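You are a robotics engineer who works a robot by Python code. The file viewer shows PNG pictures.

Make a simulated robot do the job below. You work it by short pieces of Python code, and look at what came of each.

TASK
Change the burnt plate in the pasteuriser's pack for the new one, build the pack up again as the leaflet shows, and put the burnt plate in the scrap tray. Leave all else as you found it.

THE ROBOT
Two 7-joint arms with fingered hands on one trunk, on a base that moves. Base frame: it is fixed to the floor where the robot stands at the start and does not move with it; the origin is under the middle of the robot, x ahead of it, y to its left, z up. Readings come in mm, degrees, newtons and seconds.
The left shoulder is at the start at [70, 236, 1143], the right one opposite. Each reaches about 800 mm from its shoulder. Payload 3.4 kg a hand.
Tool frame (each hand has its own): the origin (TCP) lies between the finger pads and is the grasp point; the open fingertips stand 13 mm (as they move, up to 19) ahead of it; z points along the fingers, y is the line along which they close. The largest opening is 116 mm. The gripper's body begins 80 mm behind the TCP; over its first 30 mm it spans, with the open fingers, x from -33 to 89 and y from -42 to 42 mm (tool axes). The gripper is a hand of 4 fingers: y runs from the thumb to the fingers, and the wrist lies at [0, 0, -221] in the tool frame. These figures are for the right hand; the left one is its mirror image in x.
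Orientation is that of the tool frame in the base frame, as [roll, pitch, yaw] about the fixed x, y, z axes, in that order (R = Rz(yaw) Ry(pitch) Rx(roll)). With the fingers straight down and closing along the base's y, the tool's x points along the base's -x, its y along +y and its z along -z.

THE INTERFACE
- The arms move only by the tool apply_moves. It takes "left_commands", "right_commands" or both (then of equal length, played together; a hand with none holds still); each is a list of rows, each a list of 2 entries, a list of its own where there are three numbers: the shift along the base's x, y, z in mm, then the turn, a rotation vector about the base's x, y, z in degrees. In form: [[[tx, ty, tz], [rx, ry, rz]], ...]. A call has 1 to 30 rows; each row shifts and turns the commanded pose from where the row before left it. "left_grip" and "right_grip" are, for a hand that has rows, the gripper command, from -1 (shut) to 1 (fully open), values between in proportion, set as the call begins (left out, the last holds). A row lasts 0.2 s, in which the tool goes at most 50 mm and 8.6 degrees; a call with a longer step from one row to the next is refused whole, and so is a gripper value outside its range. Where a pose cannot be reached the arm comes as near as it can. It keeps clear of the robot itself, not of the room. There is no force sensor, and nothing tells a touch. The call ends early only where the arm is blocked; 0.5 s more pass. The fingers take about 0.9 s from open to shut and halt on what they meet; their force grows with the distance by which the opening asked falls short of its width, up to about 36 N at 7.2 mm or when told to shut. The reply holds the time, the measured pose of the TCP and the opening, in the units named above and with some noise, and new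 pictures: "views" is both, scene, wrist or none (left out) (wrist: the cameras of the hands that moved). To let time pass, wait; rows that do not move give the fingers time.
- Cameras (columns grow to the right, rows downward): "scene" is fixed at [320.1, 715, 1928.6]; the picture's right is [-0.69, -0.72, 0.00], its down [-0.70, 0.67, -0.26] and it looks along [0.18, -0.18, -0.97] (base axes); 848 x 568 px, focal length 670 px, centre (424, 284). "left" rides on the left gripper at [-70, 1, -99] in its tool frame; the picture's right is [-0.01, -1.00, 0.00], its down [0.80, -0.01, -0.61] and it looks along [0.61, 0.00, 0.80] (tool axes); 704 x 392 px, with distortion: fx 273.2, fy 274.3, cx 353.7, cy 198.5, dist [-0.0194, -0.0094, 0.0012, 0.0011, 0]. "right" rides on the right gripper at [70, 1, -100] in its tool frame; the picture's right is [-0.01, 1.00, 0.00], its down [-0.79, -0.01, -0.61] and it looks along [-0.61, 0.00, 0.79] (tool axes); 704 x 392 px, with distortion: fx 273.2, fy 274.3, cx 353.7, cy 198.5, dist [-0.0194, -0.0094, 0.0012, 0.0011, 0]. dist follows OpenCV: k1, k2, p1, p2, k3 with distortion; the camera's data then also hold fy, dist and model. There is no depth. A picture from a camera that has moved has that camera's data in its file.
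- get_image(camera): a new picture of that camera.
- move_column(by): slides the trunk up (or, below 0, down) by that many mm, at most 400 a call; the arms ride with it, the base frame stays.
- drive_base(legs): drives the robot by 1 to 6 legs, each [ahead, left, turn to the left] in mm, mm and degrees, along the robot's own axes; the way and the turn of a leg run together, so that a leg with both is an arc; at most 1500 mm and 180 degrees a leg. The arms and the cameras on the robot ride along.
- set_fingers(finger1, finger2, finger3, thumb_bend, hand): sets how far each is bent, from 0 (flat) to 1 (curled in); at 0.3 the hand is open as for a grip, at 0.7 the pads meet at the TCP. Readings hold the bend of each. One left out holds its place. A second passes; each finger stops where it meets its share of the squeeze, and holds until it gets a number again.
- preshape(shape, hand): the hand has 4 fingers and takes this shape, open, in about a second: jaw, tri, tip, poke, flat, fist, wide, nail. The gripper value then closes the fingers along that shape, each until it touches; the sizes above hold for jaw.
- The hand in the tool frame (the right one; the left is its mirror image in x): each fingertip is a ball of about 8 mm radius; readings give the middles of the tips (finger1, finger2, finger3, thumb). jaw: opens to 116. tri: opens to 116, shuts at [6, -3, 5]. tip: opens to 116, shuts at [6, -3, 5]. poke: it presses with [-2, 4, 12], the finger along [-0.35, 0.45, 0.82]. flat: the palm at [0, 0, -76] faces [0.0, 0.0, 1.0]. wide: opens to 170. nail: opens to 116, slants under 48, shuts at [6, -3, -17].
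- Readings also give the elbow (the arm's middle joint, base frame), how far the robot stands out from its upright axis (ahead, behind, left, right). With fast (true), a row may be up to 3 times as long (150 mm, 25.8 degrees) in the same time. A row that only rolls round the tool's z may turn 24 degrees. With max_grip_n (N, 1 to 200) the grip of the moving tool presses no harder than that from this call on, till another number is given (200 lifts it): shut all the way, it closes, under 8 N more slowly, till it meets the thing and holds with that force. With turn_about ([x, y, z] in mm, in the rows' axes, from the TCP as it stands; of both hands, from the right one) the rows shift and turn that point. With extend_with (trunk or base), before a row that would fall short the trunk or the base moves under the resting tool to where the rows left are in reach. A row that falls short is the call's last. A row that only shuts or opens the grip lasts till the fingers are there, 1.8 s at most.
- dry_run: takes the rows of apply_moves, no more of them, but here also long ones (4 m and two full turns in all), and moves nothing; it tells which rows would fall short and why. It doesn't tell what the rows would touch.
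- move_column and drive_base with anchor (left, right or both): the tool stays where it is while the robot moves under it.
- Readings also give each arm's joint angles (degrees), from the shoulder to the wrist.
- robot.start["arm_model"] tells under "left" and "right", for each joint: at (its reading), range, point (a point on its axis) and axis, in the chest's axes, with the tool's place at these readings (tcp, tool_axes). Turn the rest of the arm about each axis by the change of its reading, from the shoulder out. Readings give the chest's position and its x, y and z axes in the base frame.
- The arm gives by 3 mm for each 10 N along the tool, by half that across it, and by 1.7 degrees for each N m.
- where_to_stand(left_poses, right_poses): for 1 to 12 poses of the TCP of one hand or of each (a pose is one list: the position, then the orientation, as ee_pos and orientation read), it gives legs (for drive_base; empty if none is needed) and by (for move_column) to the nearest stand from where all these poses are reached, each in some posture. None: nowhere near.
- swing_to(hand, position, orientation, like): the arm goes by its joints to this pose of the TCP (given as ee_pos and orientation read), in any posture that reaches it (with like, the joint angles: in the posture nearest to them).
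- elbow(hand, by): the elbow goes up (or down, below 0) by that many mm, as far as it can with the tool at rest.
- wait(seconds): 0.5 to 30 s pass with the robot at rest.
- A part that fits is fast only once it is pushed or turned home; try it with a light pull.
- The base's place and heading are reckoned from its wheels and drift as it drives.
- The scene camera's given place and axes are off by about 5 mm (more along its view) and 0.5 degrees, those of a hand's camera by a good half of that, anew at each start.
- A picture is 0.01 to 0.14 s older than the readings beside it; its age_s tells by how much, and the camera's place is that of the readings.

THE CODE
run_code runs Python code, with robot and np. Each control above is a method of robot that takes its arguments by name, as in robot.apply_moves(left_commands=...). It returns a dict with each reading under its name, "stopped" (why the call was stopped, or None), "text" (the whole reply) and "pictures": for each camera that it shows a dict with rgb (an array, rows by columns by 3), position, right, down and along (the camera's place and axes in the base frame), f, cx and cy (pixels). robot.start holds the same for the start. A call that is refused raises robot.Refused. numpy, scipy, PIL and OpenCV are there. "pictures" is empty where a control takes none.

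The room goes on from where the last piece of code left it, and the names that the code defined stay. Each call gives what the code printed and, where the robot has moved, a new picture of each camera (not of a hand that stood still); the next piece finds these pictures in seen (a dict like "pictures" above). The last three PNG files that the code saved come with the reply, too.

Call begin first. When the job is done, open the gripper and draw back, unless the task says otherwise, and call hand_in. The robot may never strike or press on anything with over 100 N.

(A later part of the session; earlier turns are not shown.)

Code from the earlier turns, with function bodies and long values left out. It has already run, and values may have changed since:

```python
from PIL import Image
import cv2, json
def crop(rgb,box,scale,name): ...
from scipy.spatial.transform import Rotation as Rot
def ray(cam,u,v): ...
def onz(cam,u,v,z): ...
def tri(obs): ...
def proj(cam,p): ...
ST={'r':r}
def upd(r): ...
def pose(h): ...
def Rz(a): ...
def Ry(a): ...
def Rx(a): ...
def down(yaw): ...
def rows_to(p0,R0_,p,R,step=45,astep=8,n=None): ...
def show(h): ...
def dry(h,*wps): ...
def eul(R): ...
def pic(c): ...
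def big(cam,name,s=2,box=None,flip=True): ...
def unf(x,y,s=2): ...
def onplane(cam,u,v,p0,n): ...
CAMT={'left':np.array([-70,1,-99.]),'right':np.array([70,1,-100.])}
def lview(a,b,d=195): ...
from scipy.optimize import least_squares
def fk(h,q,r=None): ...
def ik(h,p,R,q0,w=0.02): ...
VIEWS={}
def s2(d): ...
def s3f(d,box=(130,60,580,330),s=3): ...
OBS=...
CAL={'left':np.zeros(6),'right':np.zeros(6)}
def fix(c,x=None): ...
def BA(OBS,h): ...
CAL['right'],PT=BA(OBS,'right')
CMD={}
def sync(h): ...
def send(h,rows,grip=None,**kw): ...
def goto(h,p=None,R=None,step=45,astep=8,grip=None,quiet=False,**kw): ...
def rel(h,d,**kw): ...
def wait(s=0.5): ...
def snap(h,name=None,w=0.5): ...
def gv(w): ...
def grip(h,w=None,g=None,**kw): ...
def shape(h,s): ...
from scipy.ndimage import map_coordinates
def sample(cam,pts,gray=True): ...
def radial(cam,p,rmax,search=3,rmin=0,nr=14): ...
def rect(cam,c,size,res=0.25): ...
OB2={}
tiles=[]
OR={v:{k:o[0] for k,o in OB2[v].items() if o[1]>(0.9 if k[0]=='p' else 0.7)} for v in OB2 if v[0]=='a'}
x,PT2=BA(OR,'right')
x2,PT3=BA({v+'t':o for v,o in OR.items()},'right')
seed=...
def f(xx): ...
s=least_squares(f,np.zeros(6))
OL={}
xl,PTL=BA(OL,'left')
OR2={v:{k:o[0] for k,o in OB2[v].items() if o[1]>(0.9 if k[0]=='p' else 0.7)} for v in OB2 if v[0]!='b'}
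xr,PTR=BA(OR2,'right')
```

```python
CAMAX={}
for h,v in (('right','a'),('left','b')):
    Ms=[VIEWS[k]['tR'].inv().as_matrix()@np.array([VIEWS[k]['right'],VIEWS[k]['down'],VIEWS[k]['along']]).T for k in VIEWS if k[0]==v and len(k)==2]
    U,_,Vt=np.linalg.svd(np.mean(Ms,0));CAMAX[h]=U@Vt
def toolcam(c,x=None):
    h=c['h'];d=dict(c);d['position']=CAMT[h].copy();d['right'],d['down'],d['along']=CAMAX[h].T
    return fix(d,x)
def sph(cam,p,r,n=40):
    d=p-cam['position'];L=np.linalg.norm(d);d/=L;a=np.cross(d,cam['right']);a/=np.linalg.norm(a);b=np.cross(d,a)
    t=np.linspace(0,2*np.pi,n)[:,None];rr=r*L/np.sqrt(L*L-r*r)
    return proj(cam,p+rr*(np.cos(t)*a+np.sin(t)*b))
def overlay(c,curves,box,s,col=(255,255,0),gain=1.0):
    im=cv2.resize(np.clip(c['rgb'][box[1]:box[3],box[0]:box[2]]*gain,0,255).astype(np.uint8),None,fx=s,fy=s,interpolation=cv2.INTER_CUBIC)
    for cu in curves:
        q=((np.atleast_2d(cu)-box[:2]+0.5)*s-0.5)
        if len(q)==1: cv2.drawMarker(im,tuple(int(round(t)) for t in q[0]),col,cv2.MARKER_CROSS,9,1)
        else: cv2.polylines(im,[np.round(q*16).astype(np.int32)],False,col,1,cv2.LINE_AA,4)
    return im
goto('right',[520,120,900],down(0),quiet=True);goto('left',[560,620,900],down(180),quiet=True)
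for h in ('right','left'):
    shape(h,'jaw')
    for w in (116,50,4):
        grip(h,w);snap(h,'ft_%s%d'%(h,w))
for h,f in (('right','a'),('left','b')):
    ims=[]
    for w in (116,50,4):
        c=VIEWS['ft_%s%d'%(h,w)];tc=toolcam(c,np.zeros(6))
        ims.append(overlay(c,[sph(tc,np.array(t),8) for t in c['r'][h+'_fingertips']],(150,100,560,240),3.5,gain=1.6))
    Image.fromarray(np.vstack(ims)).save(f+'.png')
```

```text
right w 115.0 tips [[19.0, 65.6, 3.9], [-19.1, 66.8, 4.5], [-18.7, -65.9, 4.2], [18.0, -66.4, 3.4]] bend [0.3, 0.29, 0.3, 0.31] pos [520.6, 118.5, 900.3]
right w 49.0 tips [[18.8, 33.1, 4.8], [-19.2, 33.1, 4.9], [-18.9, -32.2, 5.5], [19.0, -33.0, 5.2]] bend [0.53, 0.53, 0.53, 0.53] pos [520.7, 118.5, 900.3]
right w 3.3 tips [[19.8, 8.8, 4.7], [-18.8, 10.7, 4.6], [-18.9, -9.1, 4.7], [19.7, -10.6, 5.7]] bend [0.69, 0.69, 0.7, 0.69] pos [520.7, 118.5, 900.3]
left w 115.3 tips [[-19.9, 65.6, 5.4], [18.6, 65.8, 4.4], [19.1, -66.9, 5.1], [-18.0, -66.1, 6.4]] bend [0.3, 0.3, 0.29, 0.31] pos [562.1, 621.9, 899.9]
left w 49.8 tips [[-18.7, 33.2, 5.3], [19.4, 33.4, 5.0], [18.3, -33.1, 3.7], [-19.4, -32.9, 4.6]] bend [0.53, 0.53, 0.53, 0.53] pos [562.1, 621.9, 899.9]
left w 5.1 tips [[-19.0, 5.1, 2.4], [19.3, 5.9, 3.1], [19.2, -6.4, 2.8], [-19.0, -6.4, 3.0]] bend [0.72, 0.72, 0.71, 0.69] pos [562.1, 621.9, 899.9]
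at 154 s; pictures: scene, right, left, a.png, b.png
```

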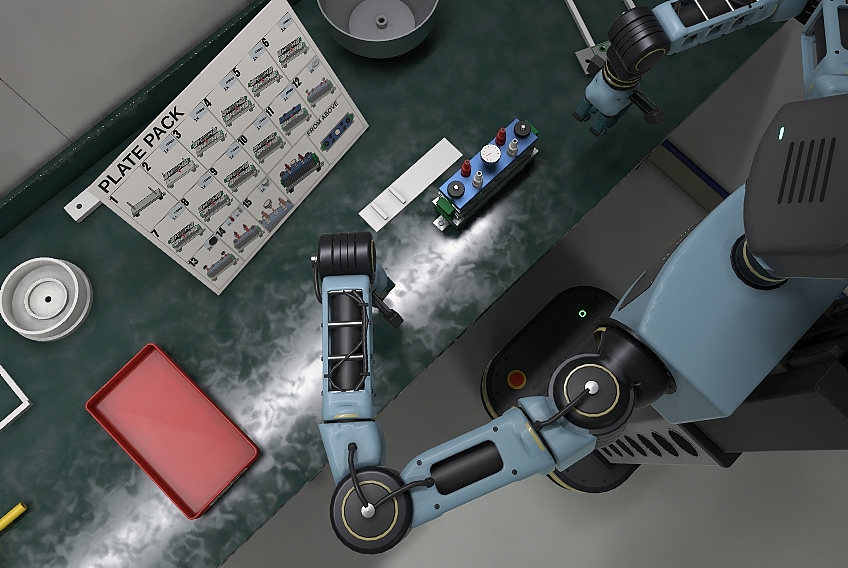

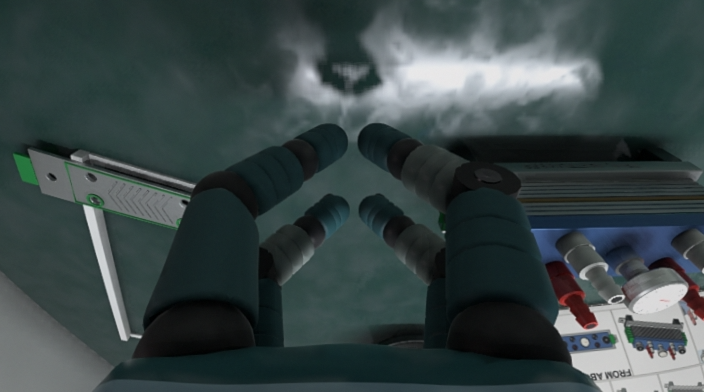

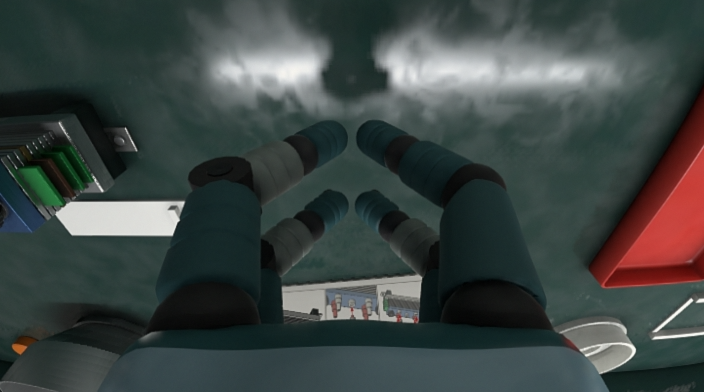

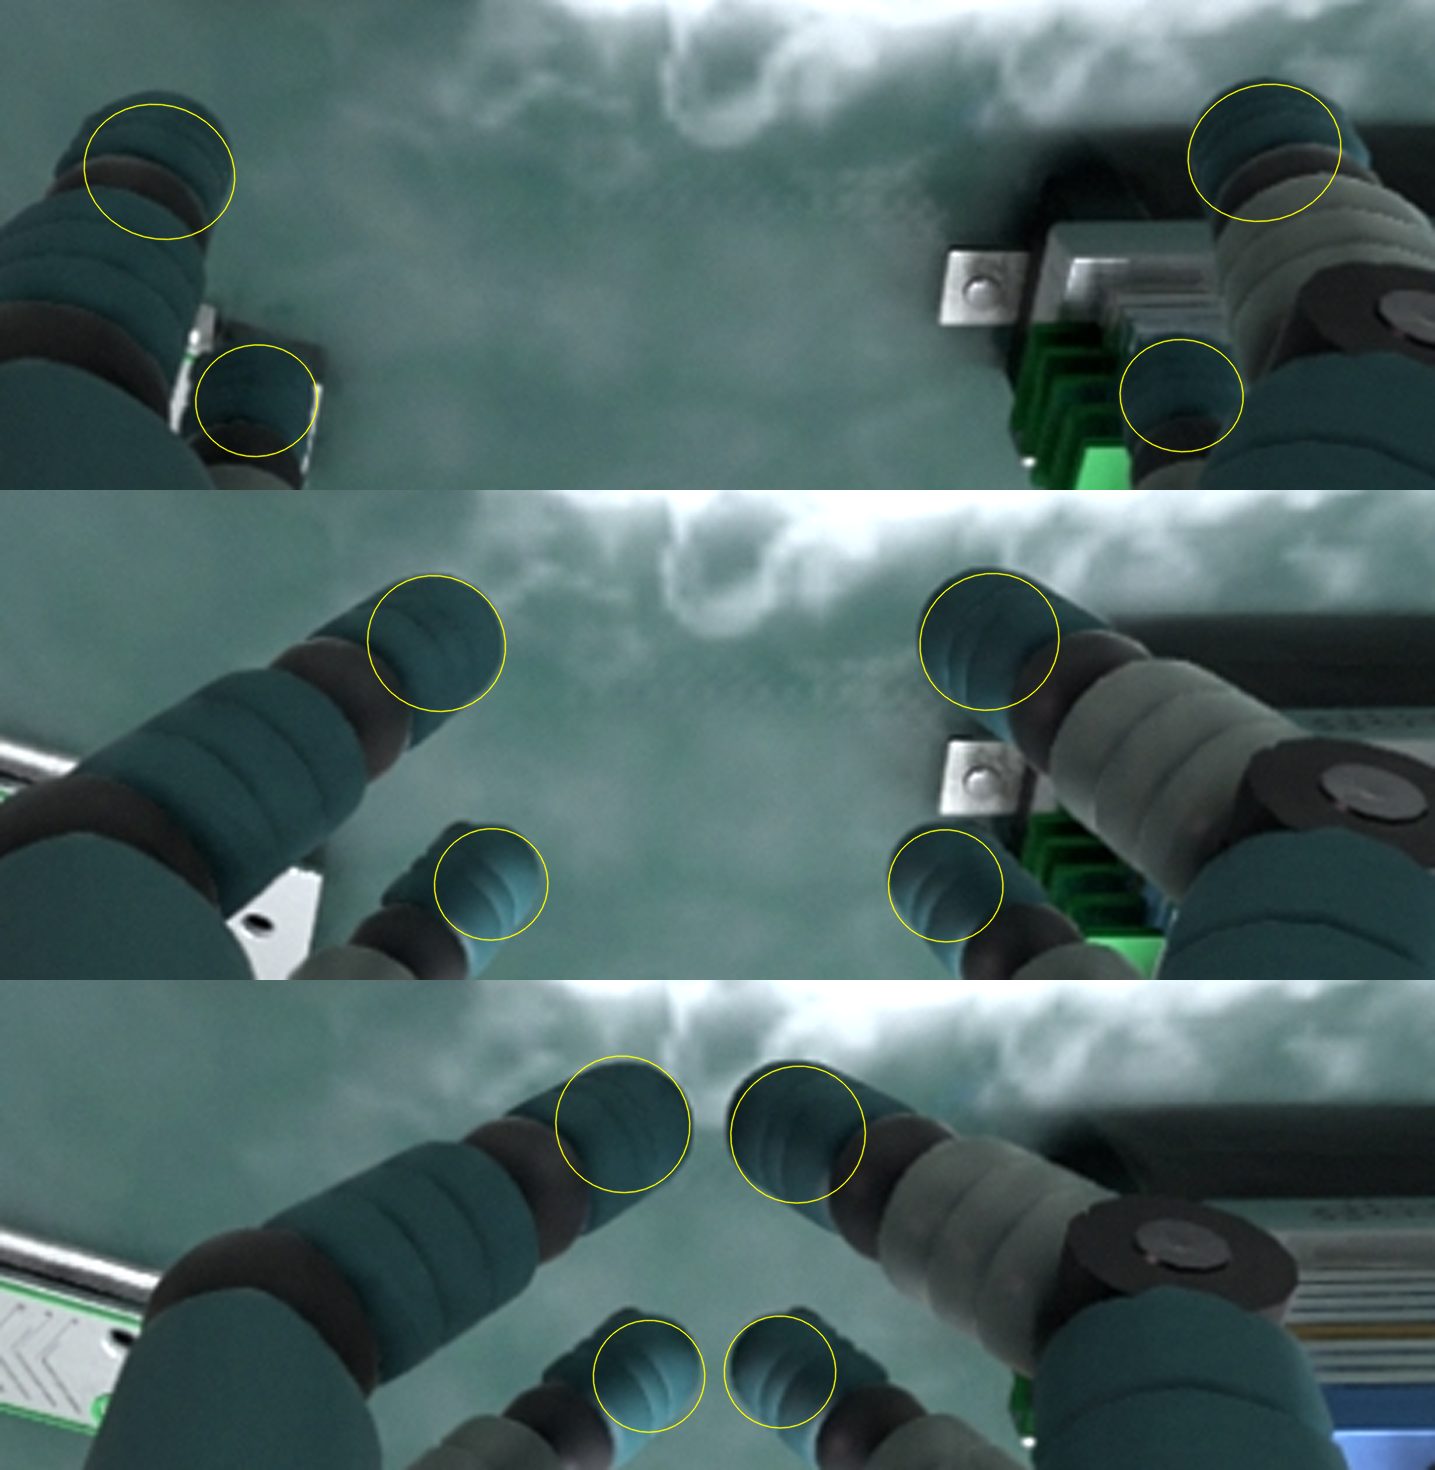

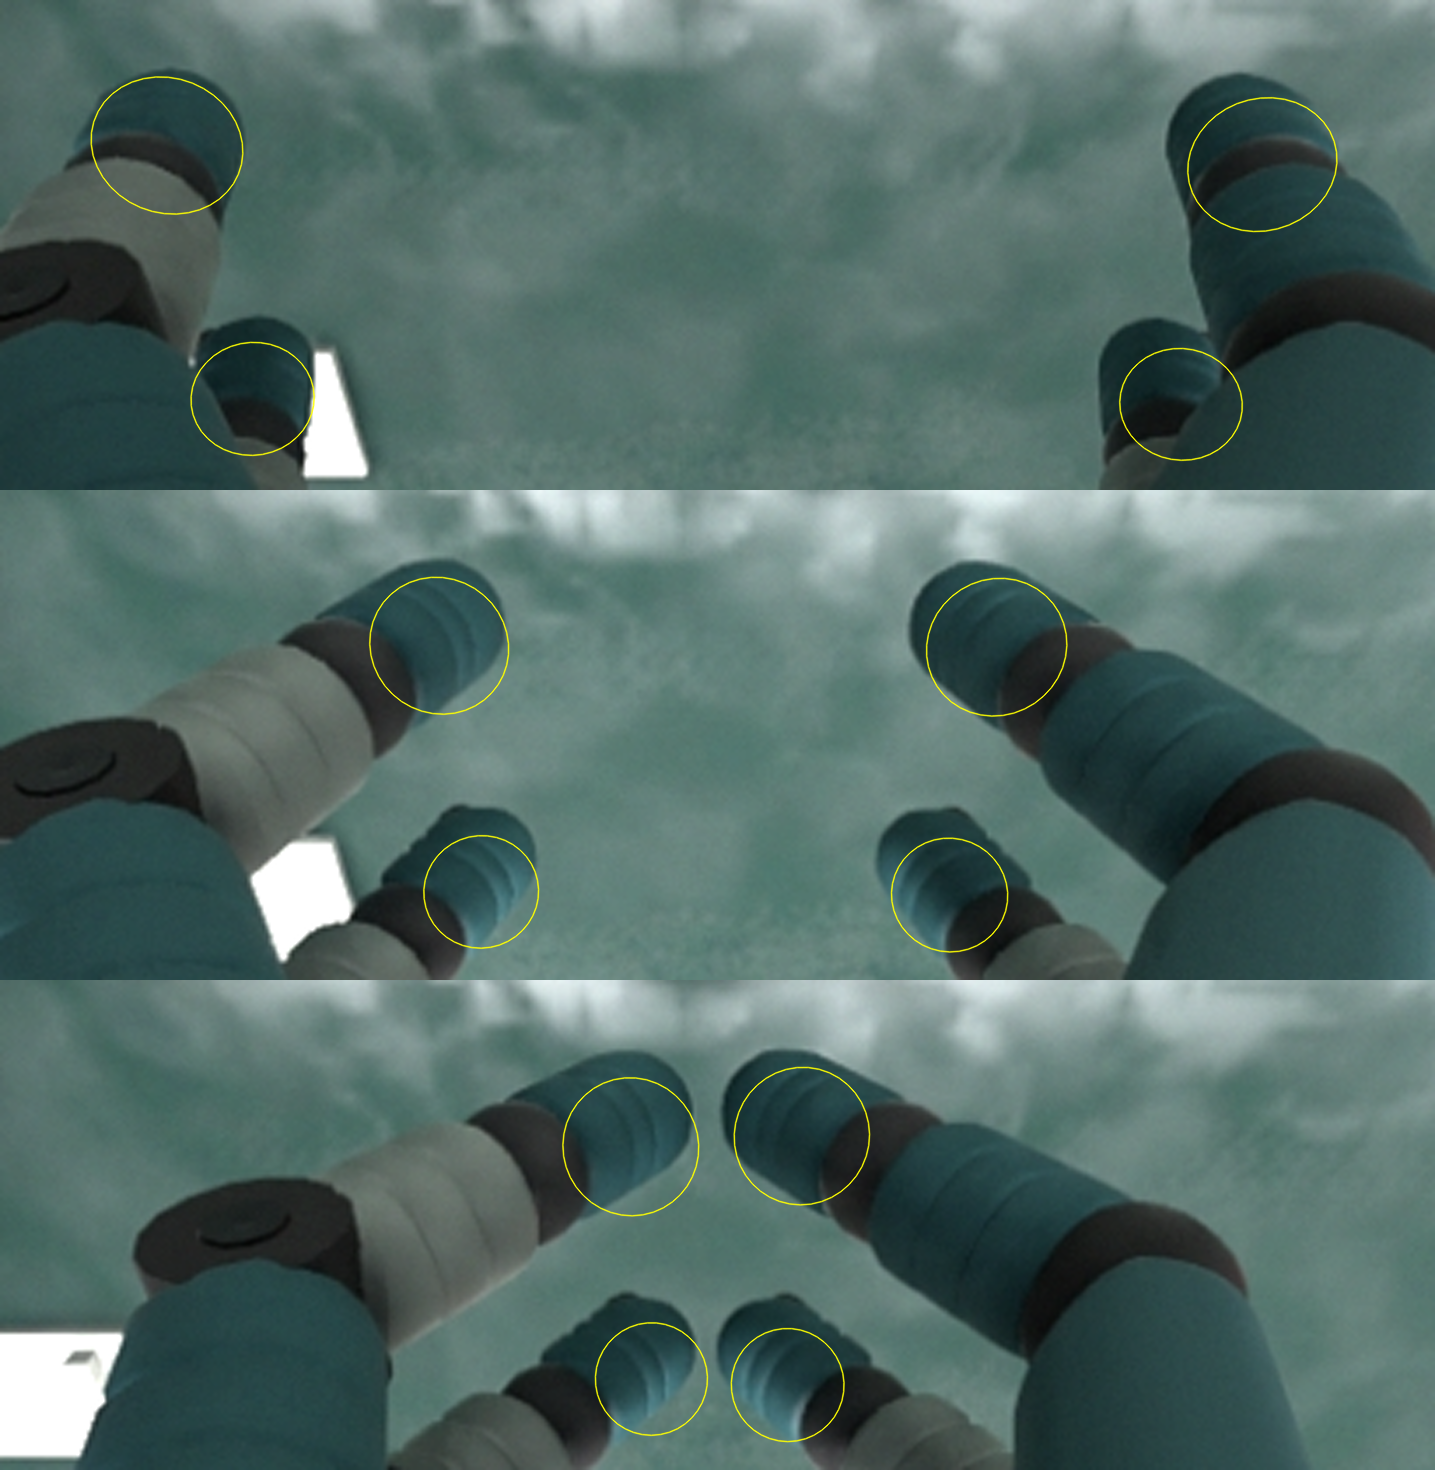

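```python
FT={'right':{116:[(159,160),(1262,146),None,None],50:[(435,151),(987,148),(490,392),(945,390)],4:[(623,148),(795,148),(648,392),(780,390)]},
    'left':{116:[(168,136),(1241,140),(255,373),(1159,374)],50:[(436,137),(979,139),(480,373),(934,375)],4:[(624,138),(790,136),(638,373),(773,373)]}}
ALL={**OR2,**OL}
names=sorted({k for o in ALL.values() for k in o});vs=list(ALL)
X0=np.array([PTR[k] for k in names])
def unpack(x): return {'right':x[:6],'left':x[6:12]},x[12:18],x[18:18+3*len(names)].reshape(-1,3),x[18+3*len(names):].reshape(-1,6)
def f(x):
    cal,hw,X,dv=unpack(x);res=[]
    for h in cal: res+=[cal[h][:3]/3,cal[h][3:]/0.35]
    res+=[hw/0.5,(dv[:,:3]/0.6).ravel(),(dv[:,3:]/0.1).ravel()]
    i=0
    for h in FT:
        tc=toolcam(VIEWS['ft_%s50'%h],cal[h]);sx=1 if h=='right' else -1
        for w,o in FT[h].items():
            y=(w-0.5)/2+8+hw[i];i+=1
            for uv,p in zip(o,[(19*sx,-y*sx,5),(19*sx,y*sx,5),(-19*sx,-y*sx,5),(-19*sx,y*sx,5)]):
                if uv: res.append((proj(tc,p)-((np.array(uv)+.5)/3.5-.5+[150,100]))/0.9)
    for j,v in enumerate(vs):
        c=fix(VIEWS[v],cal[VIEWS[v]['h']]+dv[j]);ks=list(ALL[v])
        sg=np.array([0.25 if (k[0] in 'wr' and v[0]!='f') else 0.6 for k in ks])[:,None]
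        res.append(((proj(c,X[[names.index(k) for k in ks]])-np.array([ALL[v][k] for k in ks]))/sg).ravel())
    return np.concatenate(res)
s=least_squares(f,np.r_[np.zeros(18),X0.ravel(),np.zeros(6*len(vs))],loss='soft_l1')
cal,hw,X,dv=unpack(s.x);CAL.update(cal);PT=dict(zip(names,X))
print({h:np.round(c,2).tolist() for h,c in cal.items()},hw,np.sqrt(np.mean(s.fun**2)))
for k,v in PT.items():print(k,v)
for v,d in zip(vs,dv):print(v,np.round(d,2).tolist())
```

```text
{'right': [0.39, 0.2, 0.41, -0.04, -0.04, -0.08], 'left': [0.99, 3.23, -3.35, -0.13, 0.08, 0.23]} [0.5 0.2 0.2 0.5 0.5 0.3] 0.5980639594352424
BL [624.2 397.4 874. ]
BR [625.4 208.1 875.7]
FL [572.9 396.9 874.1]
FR [574.1 207.8 874. ]
pL [598.6 382.8 898.8]
pR [599.8 222.7 898.6]
rL [612.8 344.9 918.4]
rR [613.4 260.7 918.4]
sFL [716.6 512.3 782.5]
sFR [716.8 291.  783.6]
sNL [666.1 511.2 782.3]
sNR [668.4 291.3 783. ]
wL [584.8 344.6 918.3]
wR [585.4 260.6 918.3]
a1 [0.21, 0.17, 0.53, 0.01, 0.03, -0.01]
a2 [0.13, -0.35, 0.04, 0.04, -0.0, 0.04]
a3 [1.15, 0.24, 0.41, -0.01, 0.04, 0.01]
a4 [-0.21, 0.64, 0.01, -0.04, -0.0, -0.01]
a5 [0.91, -0.63, -0.45, -0.0, 0.03, 0.01]
a6 [0.16, -0.17, 0.33, 0.0, 0.02, -0.01]
r1 [-0.27, -1.11, 0.13, 0.06, -0.01, 0.03]
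r2 [-0.03, -0.12, 0.13, 0.04, 0.01, -0.04]
r3 [0.16, 0.31, -0.61, -0.05, -0.01, -0.05]
r4 [-0.91, -0.48, -0.3, -0.0, -0.13, 0.01]
f1 [0.47, -0.34, 0.01, 0.06, 0.03, -0.02]
f2 [0.9, -0.47, -0.87, 0.01, 0.06, 0.01]
b1 [-0.18, 1.76, 1.11, 0.01, -0.02, 0.01]
b2 [0.72, 1.5, 0.12, -0.04, 0.04, 0.01]
b3 [-1.41, 0.38, 1.05, -0.03, -0.07, 0.02]
b4 [-0.23, 0.83, -1.4, -0.03, -0.0, -0.01]
b5 [-0.32, 0.38, -0.15, -0.04, -0.01, -0.02]
at 154 s; pictures: none, as the robot has not moved
```

```python
PC=np.array([599.2,302.7,0]);PYAW=0.43
def pk(a,b,z): return PC+Rz(PYAW).apply([a,b,0])+[0,0,z]
MODEL={'wR':pk(-14,-42,918.3),'wL':pk(-14,42,918.3),'rR':pk(14,-42,918.3),'rL':pk(14,42,918.3),'pR':pk(0,-80,898.7),'pL':pk(0,80,898.7)}
def vrect(cam,a,b0,b1,z0,z1,res=0.1,gain=1.5):
    bs=np.arange(b0,b1,res*np.sign(b1-b0));zs=np.arange(z1,z0,-res)
    Zz,B=np.meshgrid(zs,bs,indexing='ij');pts=PC+np.stack([np.full_like(B,a),B,Zz],-1)@Rz(PYAW).as_matrix().T
    im=np.clip(sample(cam,pts)*gain,0,255).astype(np.uint8).copy()
    for z in range(int(np.ceil(z0/5)*5),int(z1),5):
        y=int((z1-z)/res);cv2.line(im,(0,y),(25,y),(255,255,0),1);cv2.putText(im,str(z),(27,y+4),0,0.4,(255,255,0))
    for b in range(int(np.ceil(min(b0,b1)/10)*10),int(max(b0,b1)),10):
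        x=int(abs(b-b0)/res);cv2.line(im,(x,0),(x,15),(255,255,0),1);cv2.putText(im,str(b),(x-10,28),0,0.4,(255,255,0))
    return im
c=fix(VIEWS['f2'],CAL['right']+dv[vs.index('f2')])
Image.fromarray(vrect(c,-25.7,0,-120,800,885)).save('a.png')
Image.fromarray(vrect(c,0,-20,-120,860,925)).save('b.png')
c=fix(VIEWS['a1'],CAL['right']+dv[vs.index('a1')])
Image.fromarray(overlay(c,[proj(c,np.array([pk(r*np.cos(t),-80+r*np.sin(t),z) for t in np.linspace(0,6.29,40)])) for r,z in [(15,892),(3,898.7)]],(260,40,450,240),5)).save('c.png')
```

```text
at 154 s; pictures: a.png, b.png, c.png
```

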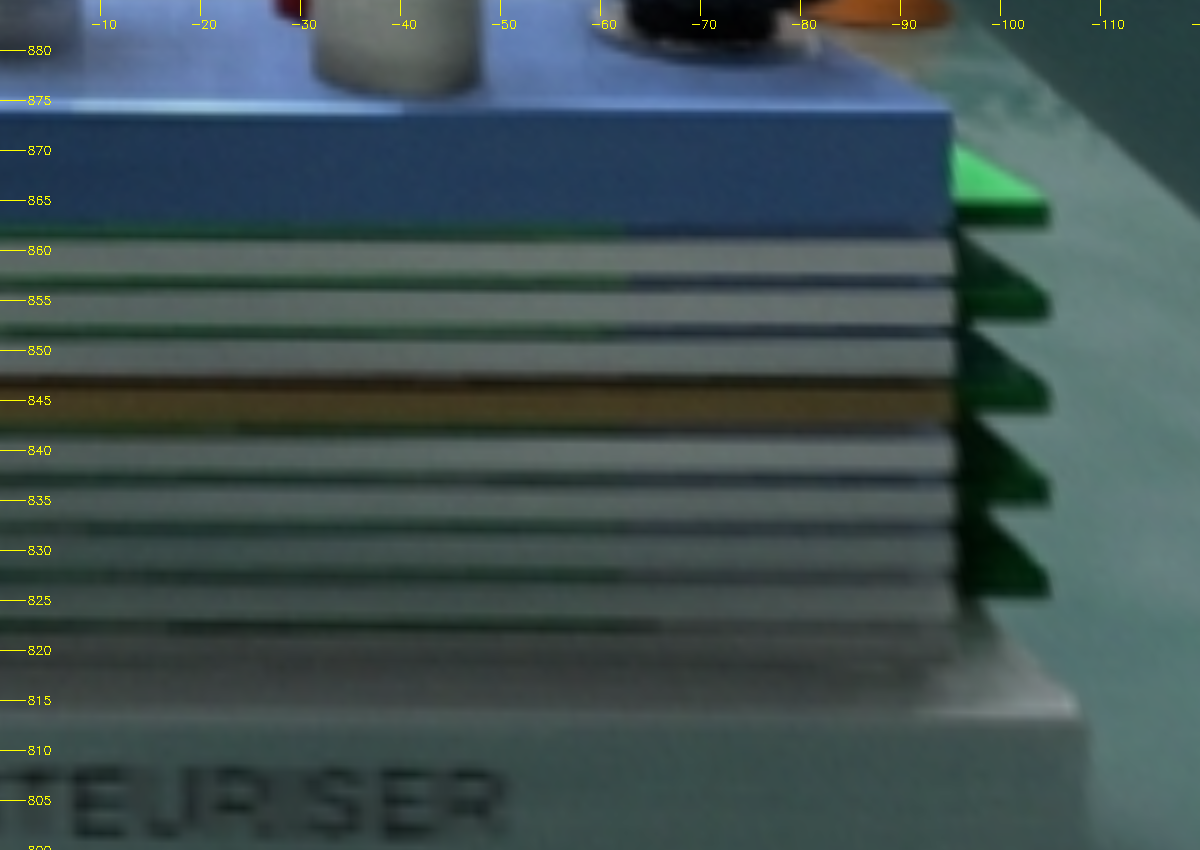

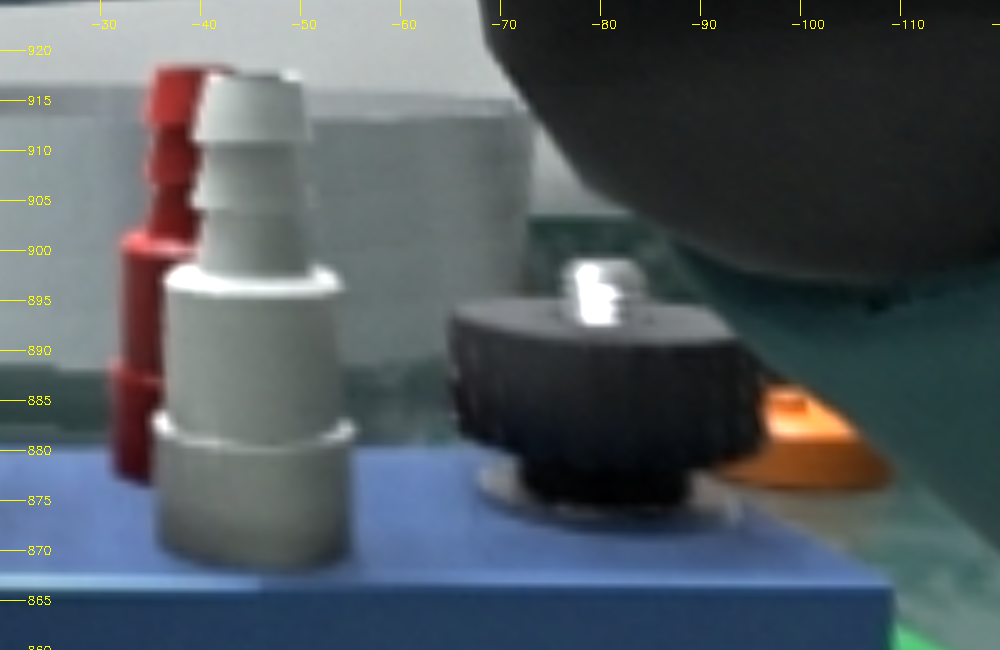

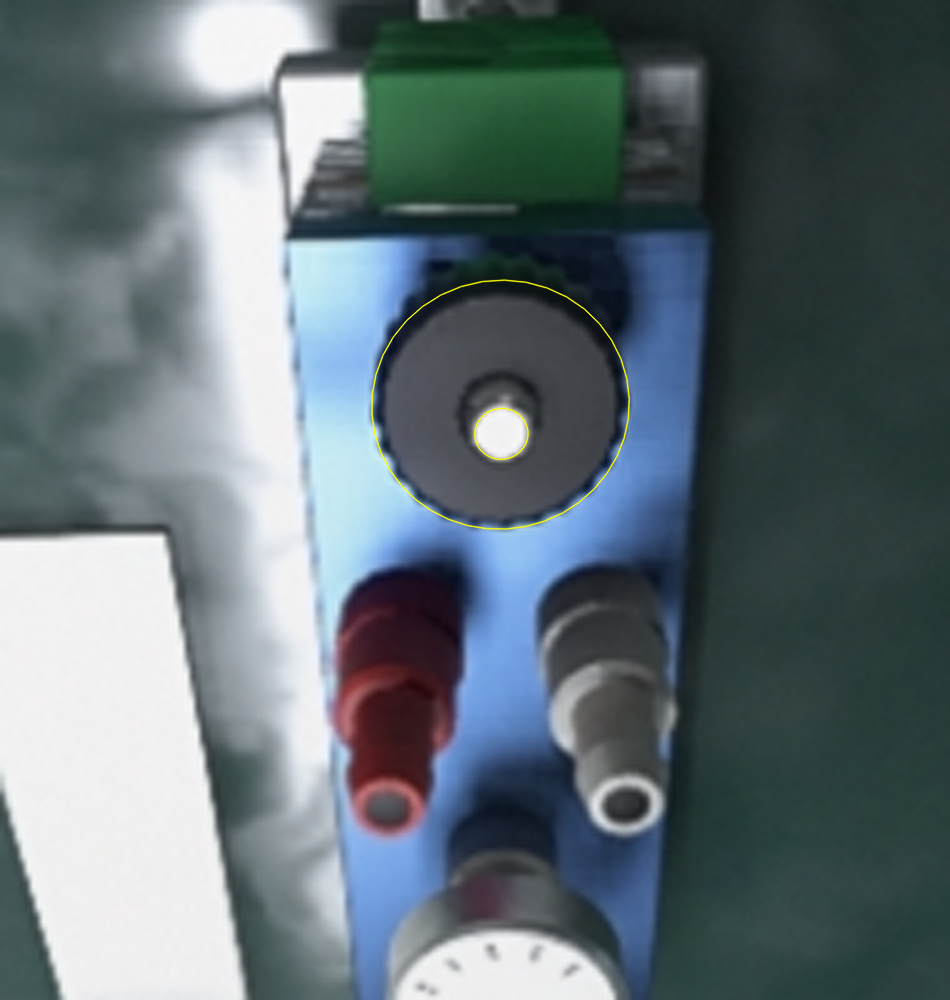

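```python
def campose(c):
    M=np.array([c['right'],c['down'],c['along']]).T;U,_,Vt=np.linalg.svd(M);M=U@Vt
    R=Rot.from_matrix(M@CAMAX[c['h']].T);return c['position']-R.apply(CAMT[c['h']]),R
def locate(c,keys=('wR','wL','rR','rL'),model=None,verbose=True):
    model=model or MODEL;cf=fix(c);obs={}
    for k in keys:
        b,sc=radial(cf,model[k],4.0,search=3.5)
        if sc>(0.9 if k[0]=='p' else 0.72): obs[k]=proj(cf,b)
    def f(d):
        cc=dict(cf);cc['position']=cf['position']+d
        return np.concatenate([(proj(cc,model[k])-uv)/0.3 for k,uv in obs.items()]+[d/1.0])
    s=least_squares(f,np.zeros(3));p,R=campose(c)
    c['d']=s.x;c['true']=(p+s.x,R)
    if verbose: print('loc',list(obs),'corr',s.x,'tcp',p+s.x,'cmd',CMD[c['h']][0],'read',c['tp'],'rot err',(R*CMD[c['h']][1].inv()).as_rotvec(degrees=True).round(2).tolist(),'res',np.abs(s.fun).max().round(1))
    return p+s.x,R
def tcam(c):
    cf=fix(c);cf['position']=cf['position']+c.get('d',0);return cf
FAR={'right':np.array([-19.,0,5]),'left':np.array([19.,0,5])}
def nutpose(h,N,yaw):
    R=down(yaw);return np.array(N,float)-R.apply(FAR[h]),R
NR=pk(0,-80,887);NL=pk(0,80,887)
goto('left',[560,620,1000],down(135),grip=gv(42),quiet=True)
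goto('right',[540,140,960],down(45),grip=gv(42),quiet=True)
goto('right',*nutpose('right',NR+[0,0,45],90))
goto('right',*nutpose('right',NR+[0,0,22],90))
c=snap('right');locate(c)
big(c,'a.png',3,(150,60,560,340),flip=False)
```

```text
right pos [598.8, 202.5, 937.6] ori [179.9, 0.2, -90.2] w 40.9 J [80.5, 36.2, -77.5, 107.1, 84.8, -98.6, -109.5] t 159.9 stopped None
right pos [600.5, 203.0, 914.5] ori [179.9, 0.2, -90.2] w 40.9 J [78.3, 36.2, -79.0, 106.9, 82.3, -96.4, -109.9] t 160.6 stopped None
loc ['wR', 'rR'] corr [-0.9  0.1  0.2] tcp [602.  204.3 914. ] cmd [599.8 203.7 914. ] read [600.3 203.4 914.3] rot err [0.21, 0.33, -0.24] res 0.9
at 161 s; pictures: scene, right, left, a.png
```

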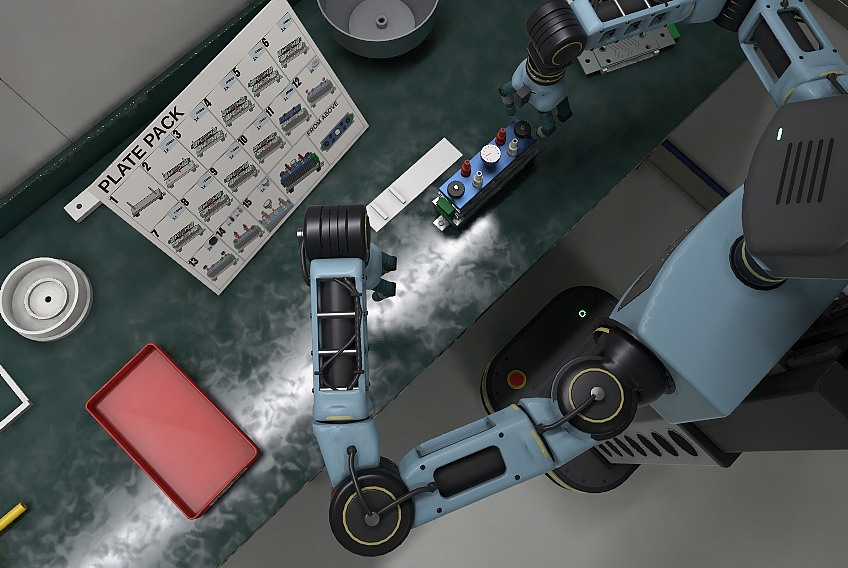

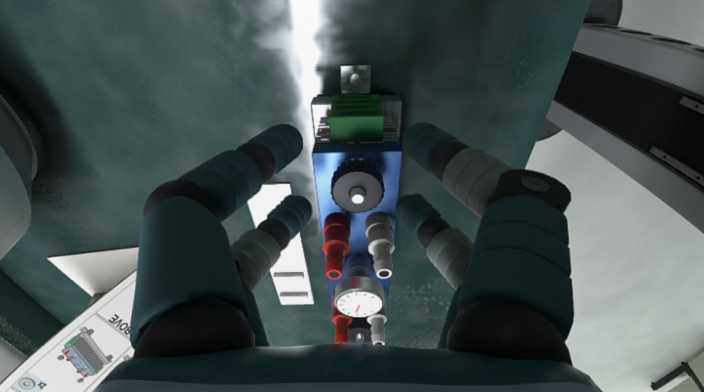

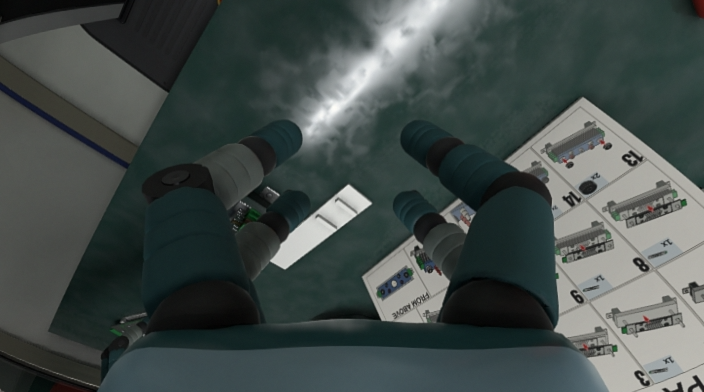

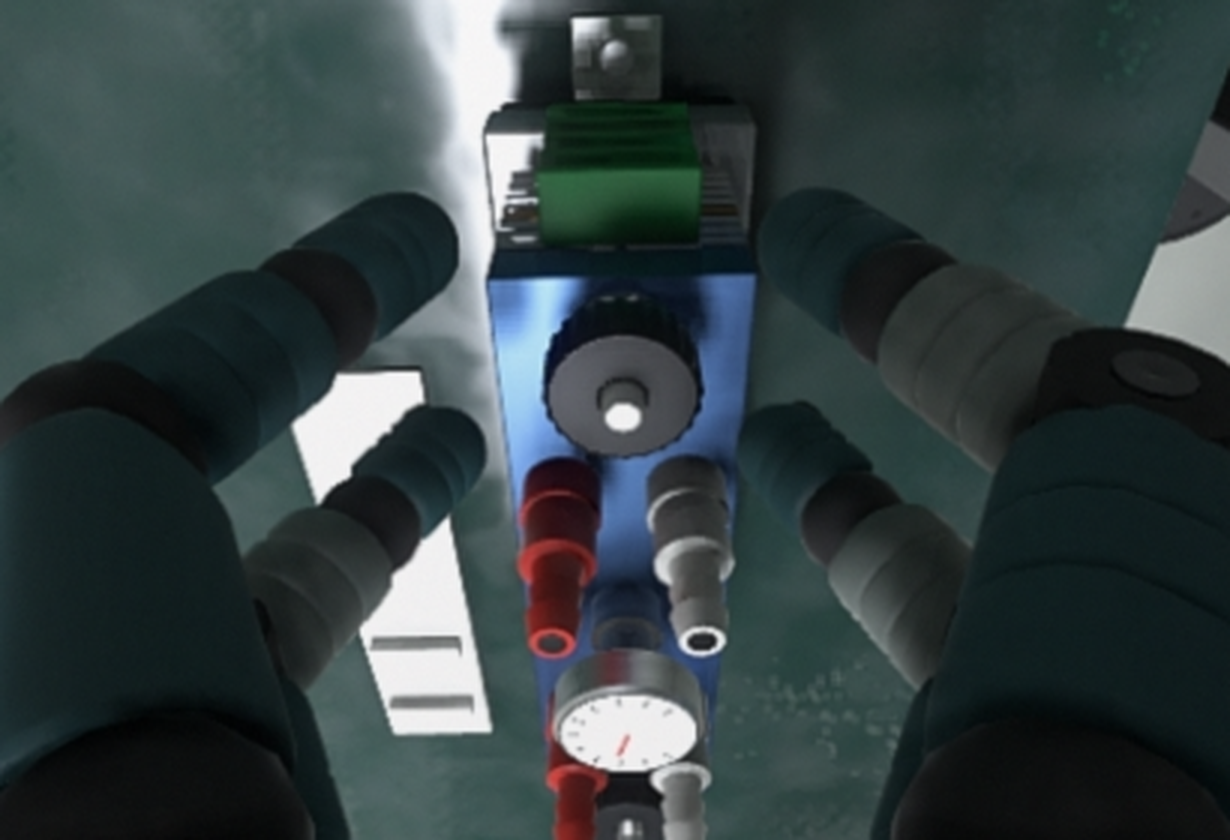

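```python
def vsync(c,rot=True):
    h=c['h'];p,R=c['true'];CMD[h]=(p.copy(),R if rot else CMD[h][1])
def arc(h,N,y0,y1,dz=0,astep=8,**kw):
    n=max(1,int(np.ceil(abs(y1-y0)/astep)));p0,R0_=CMD[h];rows=[]
    for i in range(1,n+1):
        p,R=nutpose(h,np.array(N)+[0,0,dz*i/n],y0+(y1-y0)*i/n);rows+=rows_to(p0,R0_,p,R,n=1);p0,R0_=p,R
    return send(h,rows,**kw)
vsync(c)
goto('right',*nutpose('right',NR,90),step=10)
ims=[]
y=90
for y1 in (90,130,50):
    if y1!=y: arc('right',NR,y,y1)
    y=y1;c=snap('right');locate(c,('wR','rR','pR'));ims.append(c['rgb'][110:345,180:530])
Image.fromarray(np.vstack(ims)).resize((875,1762),Image.LANCZOS).save('a.png')
```

```text
right pos [597.9, 201.9, 893.3] ori [-180.0, -0.2, -89.8] w 40.9 J [76.3, 36.5, -80.6, 107.3, 79.6, -94.5, -110.2] t 162.2 stopped None
loc ['wR', 'rR', 'pR'] corr [-0.2  0.1 -0.5] tcp [599.9 201.9 893.1] cmd [599.8 203.7 892. ] read [597.8 201.9 893.1] rot err [-0.21, 0.04, 0.27] res 0.6
loc ['wR', 'rR'] corr [-0.3 -0.4 -0.5] tcp [611.4 206.7 892.8] cmd [612.  208.1 892. ] read [610.3 207.  891.4] rot err [-0.41, -0.27, 0.07] res 0.5
loc ['wR', 'rR', 'pR'] corr [ 0.4  0.4 -0.5] tcp [587.7 206.8 892.7] cmd [587.6 208.1 892. ] read [586.3 208.1 891.7] rot err [-0.47, 0.07, 0.08] res 0.7
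at 168 s; pictures: scene, right, a.png
```

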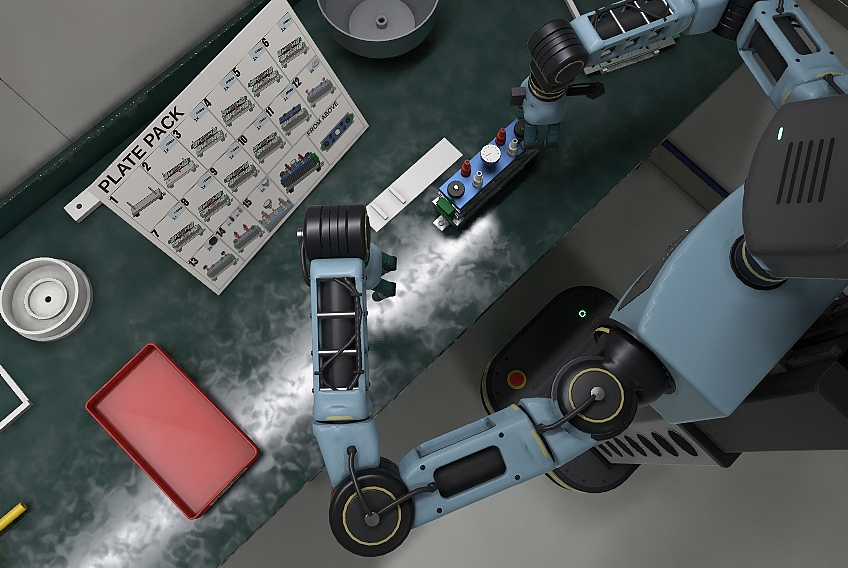

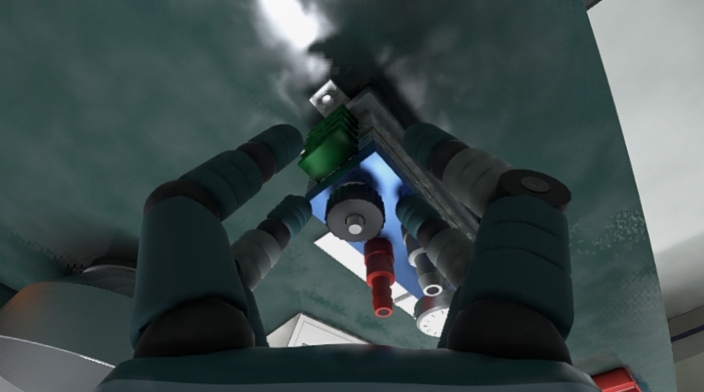

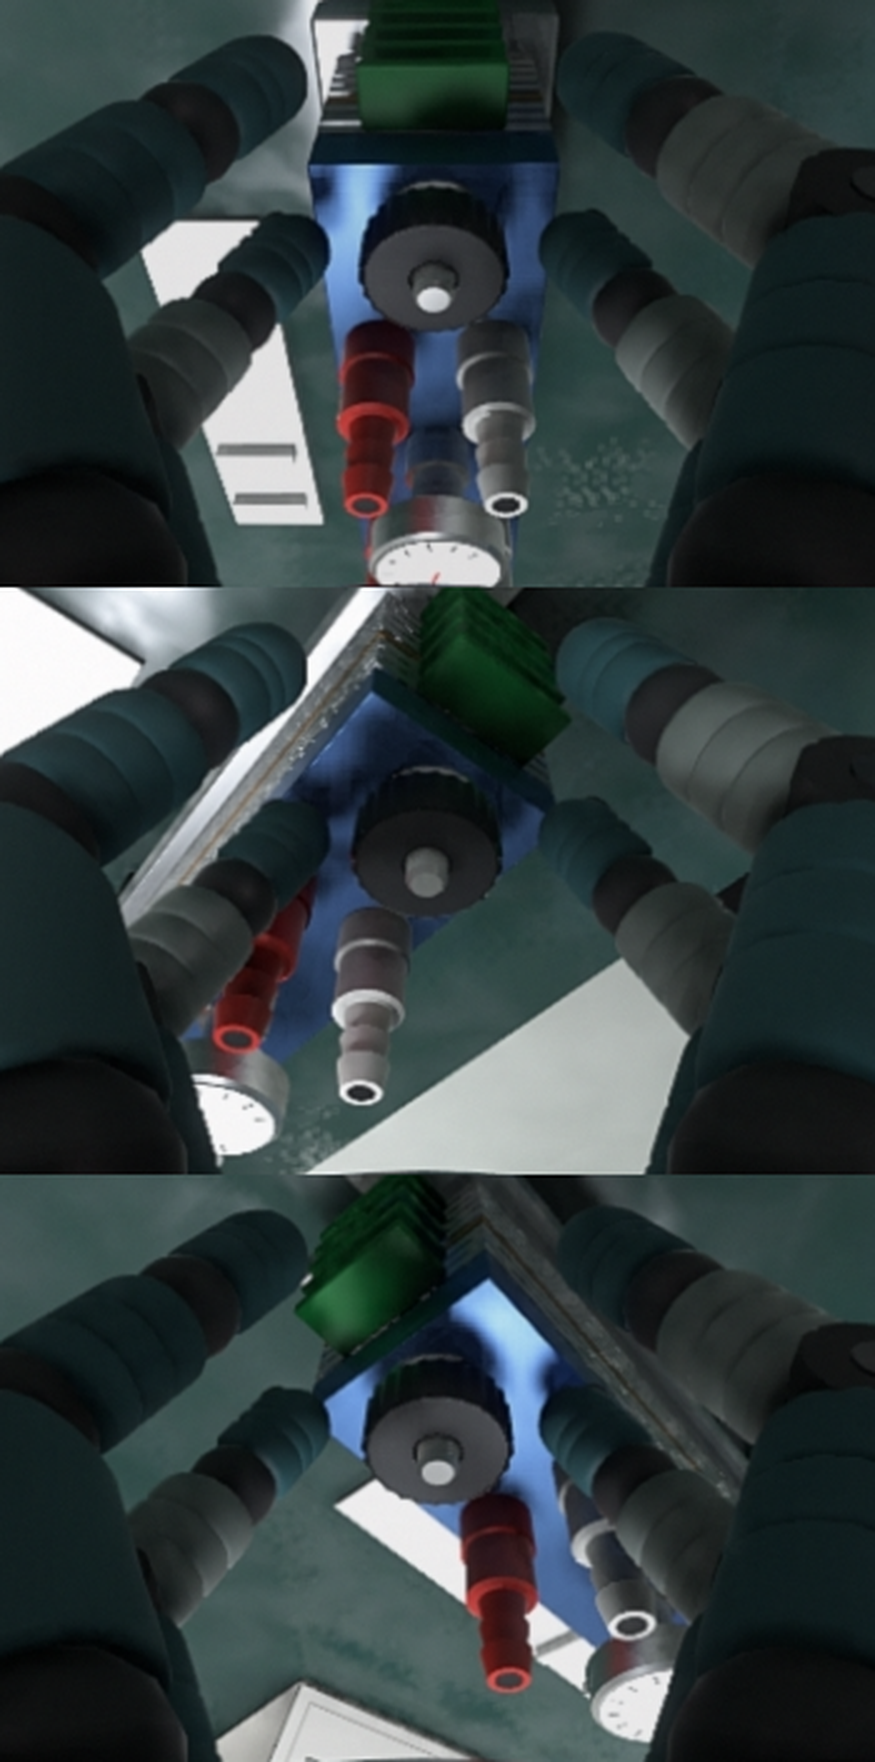

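```python
CMD['right']=(CMD['right'][0]+[-0.2,-1.4,0.8],CMD['right'][1])
goto('right',*nutpose('right',NR,50))
c0=snap('right','n0');locate(c0,('wR','rR','pR'))
grip('right',20)
c1=snap('right','n1');locate(c1,('wR','rR','pR'))
arc('right',NR,50,90,astep=6);show('right')
c2=snap('right','n2');locate(c2,('wR','rR','pR'));print(ST['r']['right_fingertips'])
arc('right',NR,90,130,astep=6);show('right')
c3=snap('right','n3');locate(c3,('wR','rR','pR'));print(ST['r']['right_fingertips'])
def sheet(cs,box,s,cols,name,gain=1.5):
    ims=[np.clip(c['rgb'][box[1]:box[3],box[0]:box[2]]*gain,0,255).astype(np.uint8) for c in cs]
    while len(ims)%cols: ims.append(ims[0]*0)
    im=np.vstack([np.hstack(ims[i:i+cols]) for i in range(0,len(ims),cols)])
    Image.fromarray(im).resize((int(im.shape[1]*s),int(im.shape[0]*s)),Image.LANCZOS).save(name)
sheet([c0,c1,c2,c3],(270,150,440,270),4.5,2,'a.png',2)
```

```text
right pos [586.2, 209.7, 891.6] ori [-179.7, -0.5, -129.9] w 40.9 J [74.0, 35.8, -78.9, 109.4, 78.1, -96.1, -67.8] t 168.4 stopped None
loc ['wR', 'rR', 'pR'] corr [-0.1 -0.2 -0.9] tcp [588.  208.3 891.2] cmd [587.6 208.1 892. ] read [586.2 209.8 891.4] rot err [-0.42, 0.08, 0.19] res 0.9
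right w 19.4 tips [[18.5, 17.6, 4.9], [-18.7, 21.2, 6.4], [-18.5, -21.0, 6.6], [18.5, -18.4, 5.2]] bend [0.63, 0.61, 0.61, 0.63] pos [585.8, 208.4, 892.0]
loc ['wR', 'rR', 'pR'] corr [-0.3  0.4  0.8] tcp [587.9 208.4 892.1] cmd [587.6 208.1 892. ] read [585.8 208.4 892. ] rot err [-0.36, -0.01, 0.15] res 0.9
right pos [597.7, 204.6, 893.3] ori [-179.9, -0.2, -90.0] w 19.9 J [75.5, 36.1, -80.0, 107.3, 78.9, -94.8, -109.8] t 173.0 stopped None
loc ['wR', 'rR', 'pR'] corr [ 0.5  0.  -0.4] tcp [599.8 203.9 892. ] cmd [599.8 203.7 892. ] read [597.8 204.6 893.1] rot err [-0.23, -0.11, 0.08] res 0.7
[[18.5, 17.6, 4.9], [-19.1, 20.2, 4.7], [-19.3, -20.2, 5.2], [18.5, -18.4, 5.2]]
right pos [609.7, 207.9, 892.0] ori [180.0, -0.4, -50.1] w 19.9 J [78.7, 34.5, -82.8, 103.8, 80.7, -93.0, -151.0] t 175.6 stopped None
loc ['wR', 'rR'] corr [-0.1  0.3 -0.6] tcp [611.7 208.2 891.8] cmd [612.  208.1 892. ] read [609.7 207.9 891.9] rot err [-0.5, -0.26, 0.1] res 0.6
[[18.5, 17.6, 4.9], [-19.1, 20.2, 4.7], [-19.3, -20.2, 5.2], [18.5, -18.4, 5.2]]
at 176 s; pictures: scene, right, a.png
```

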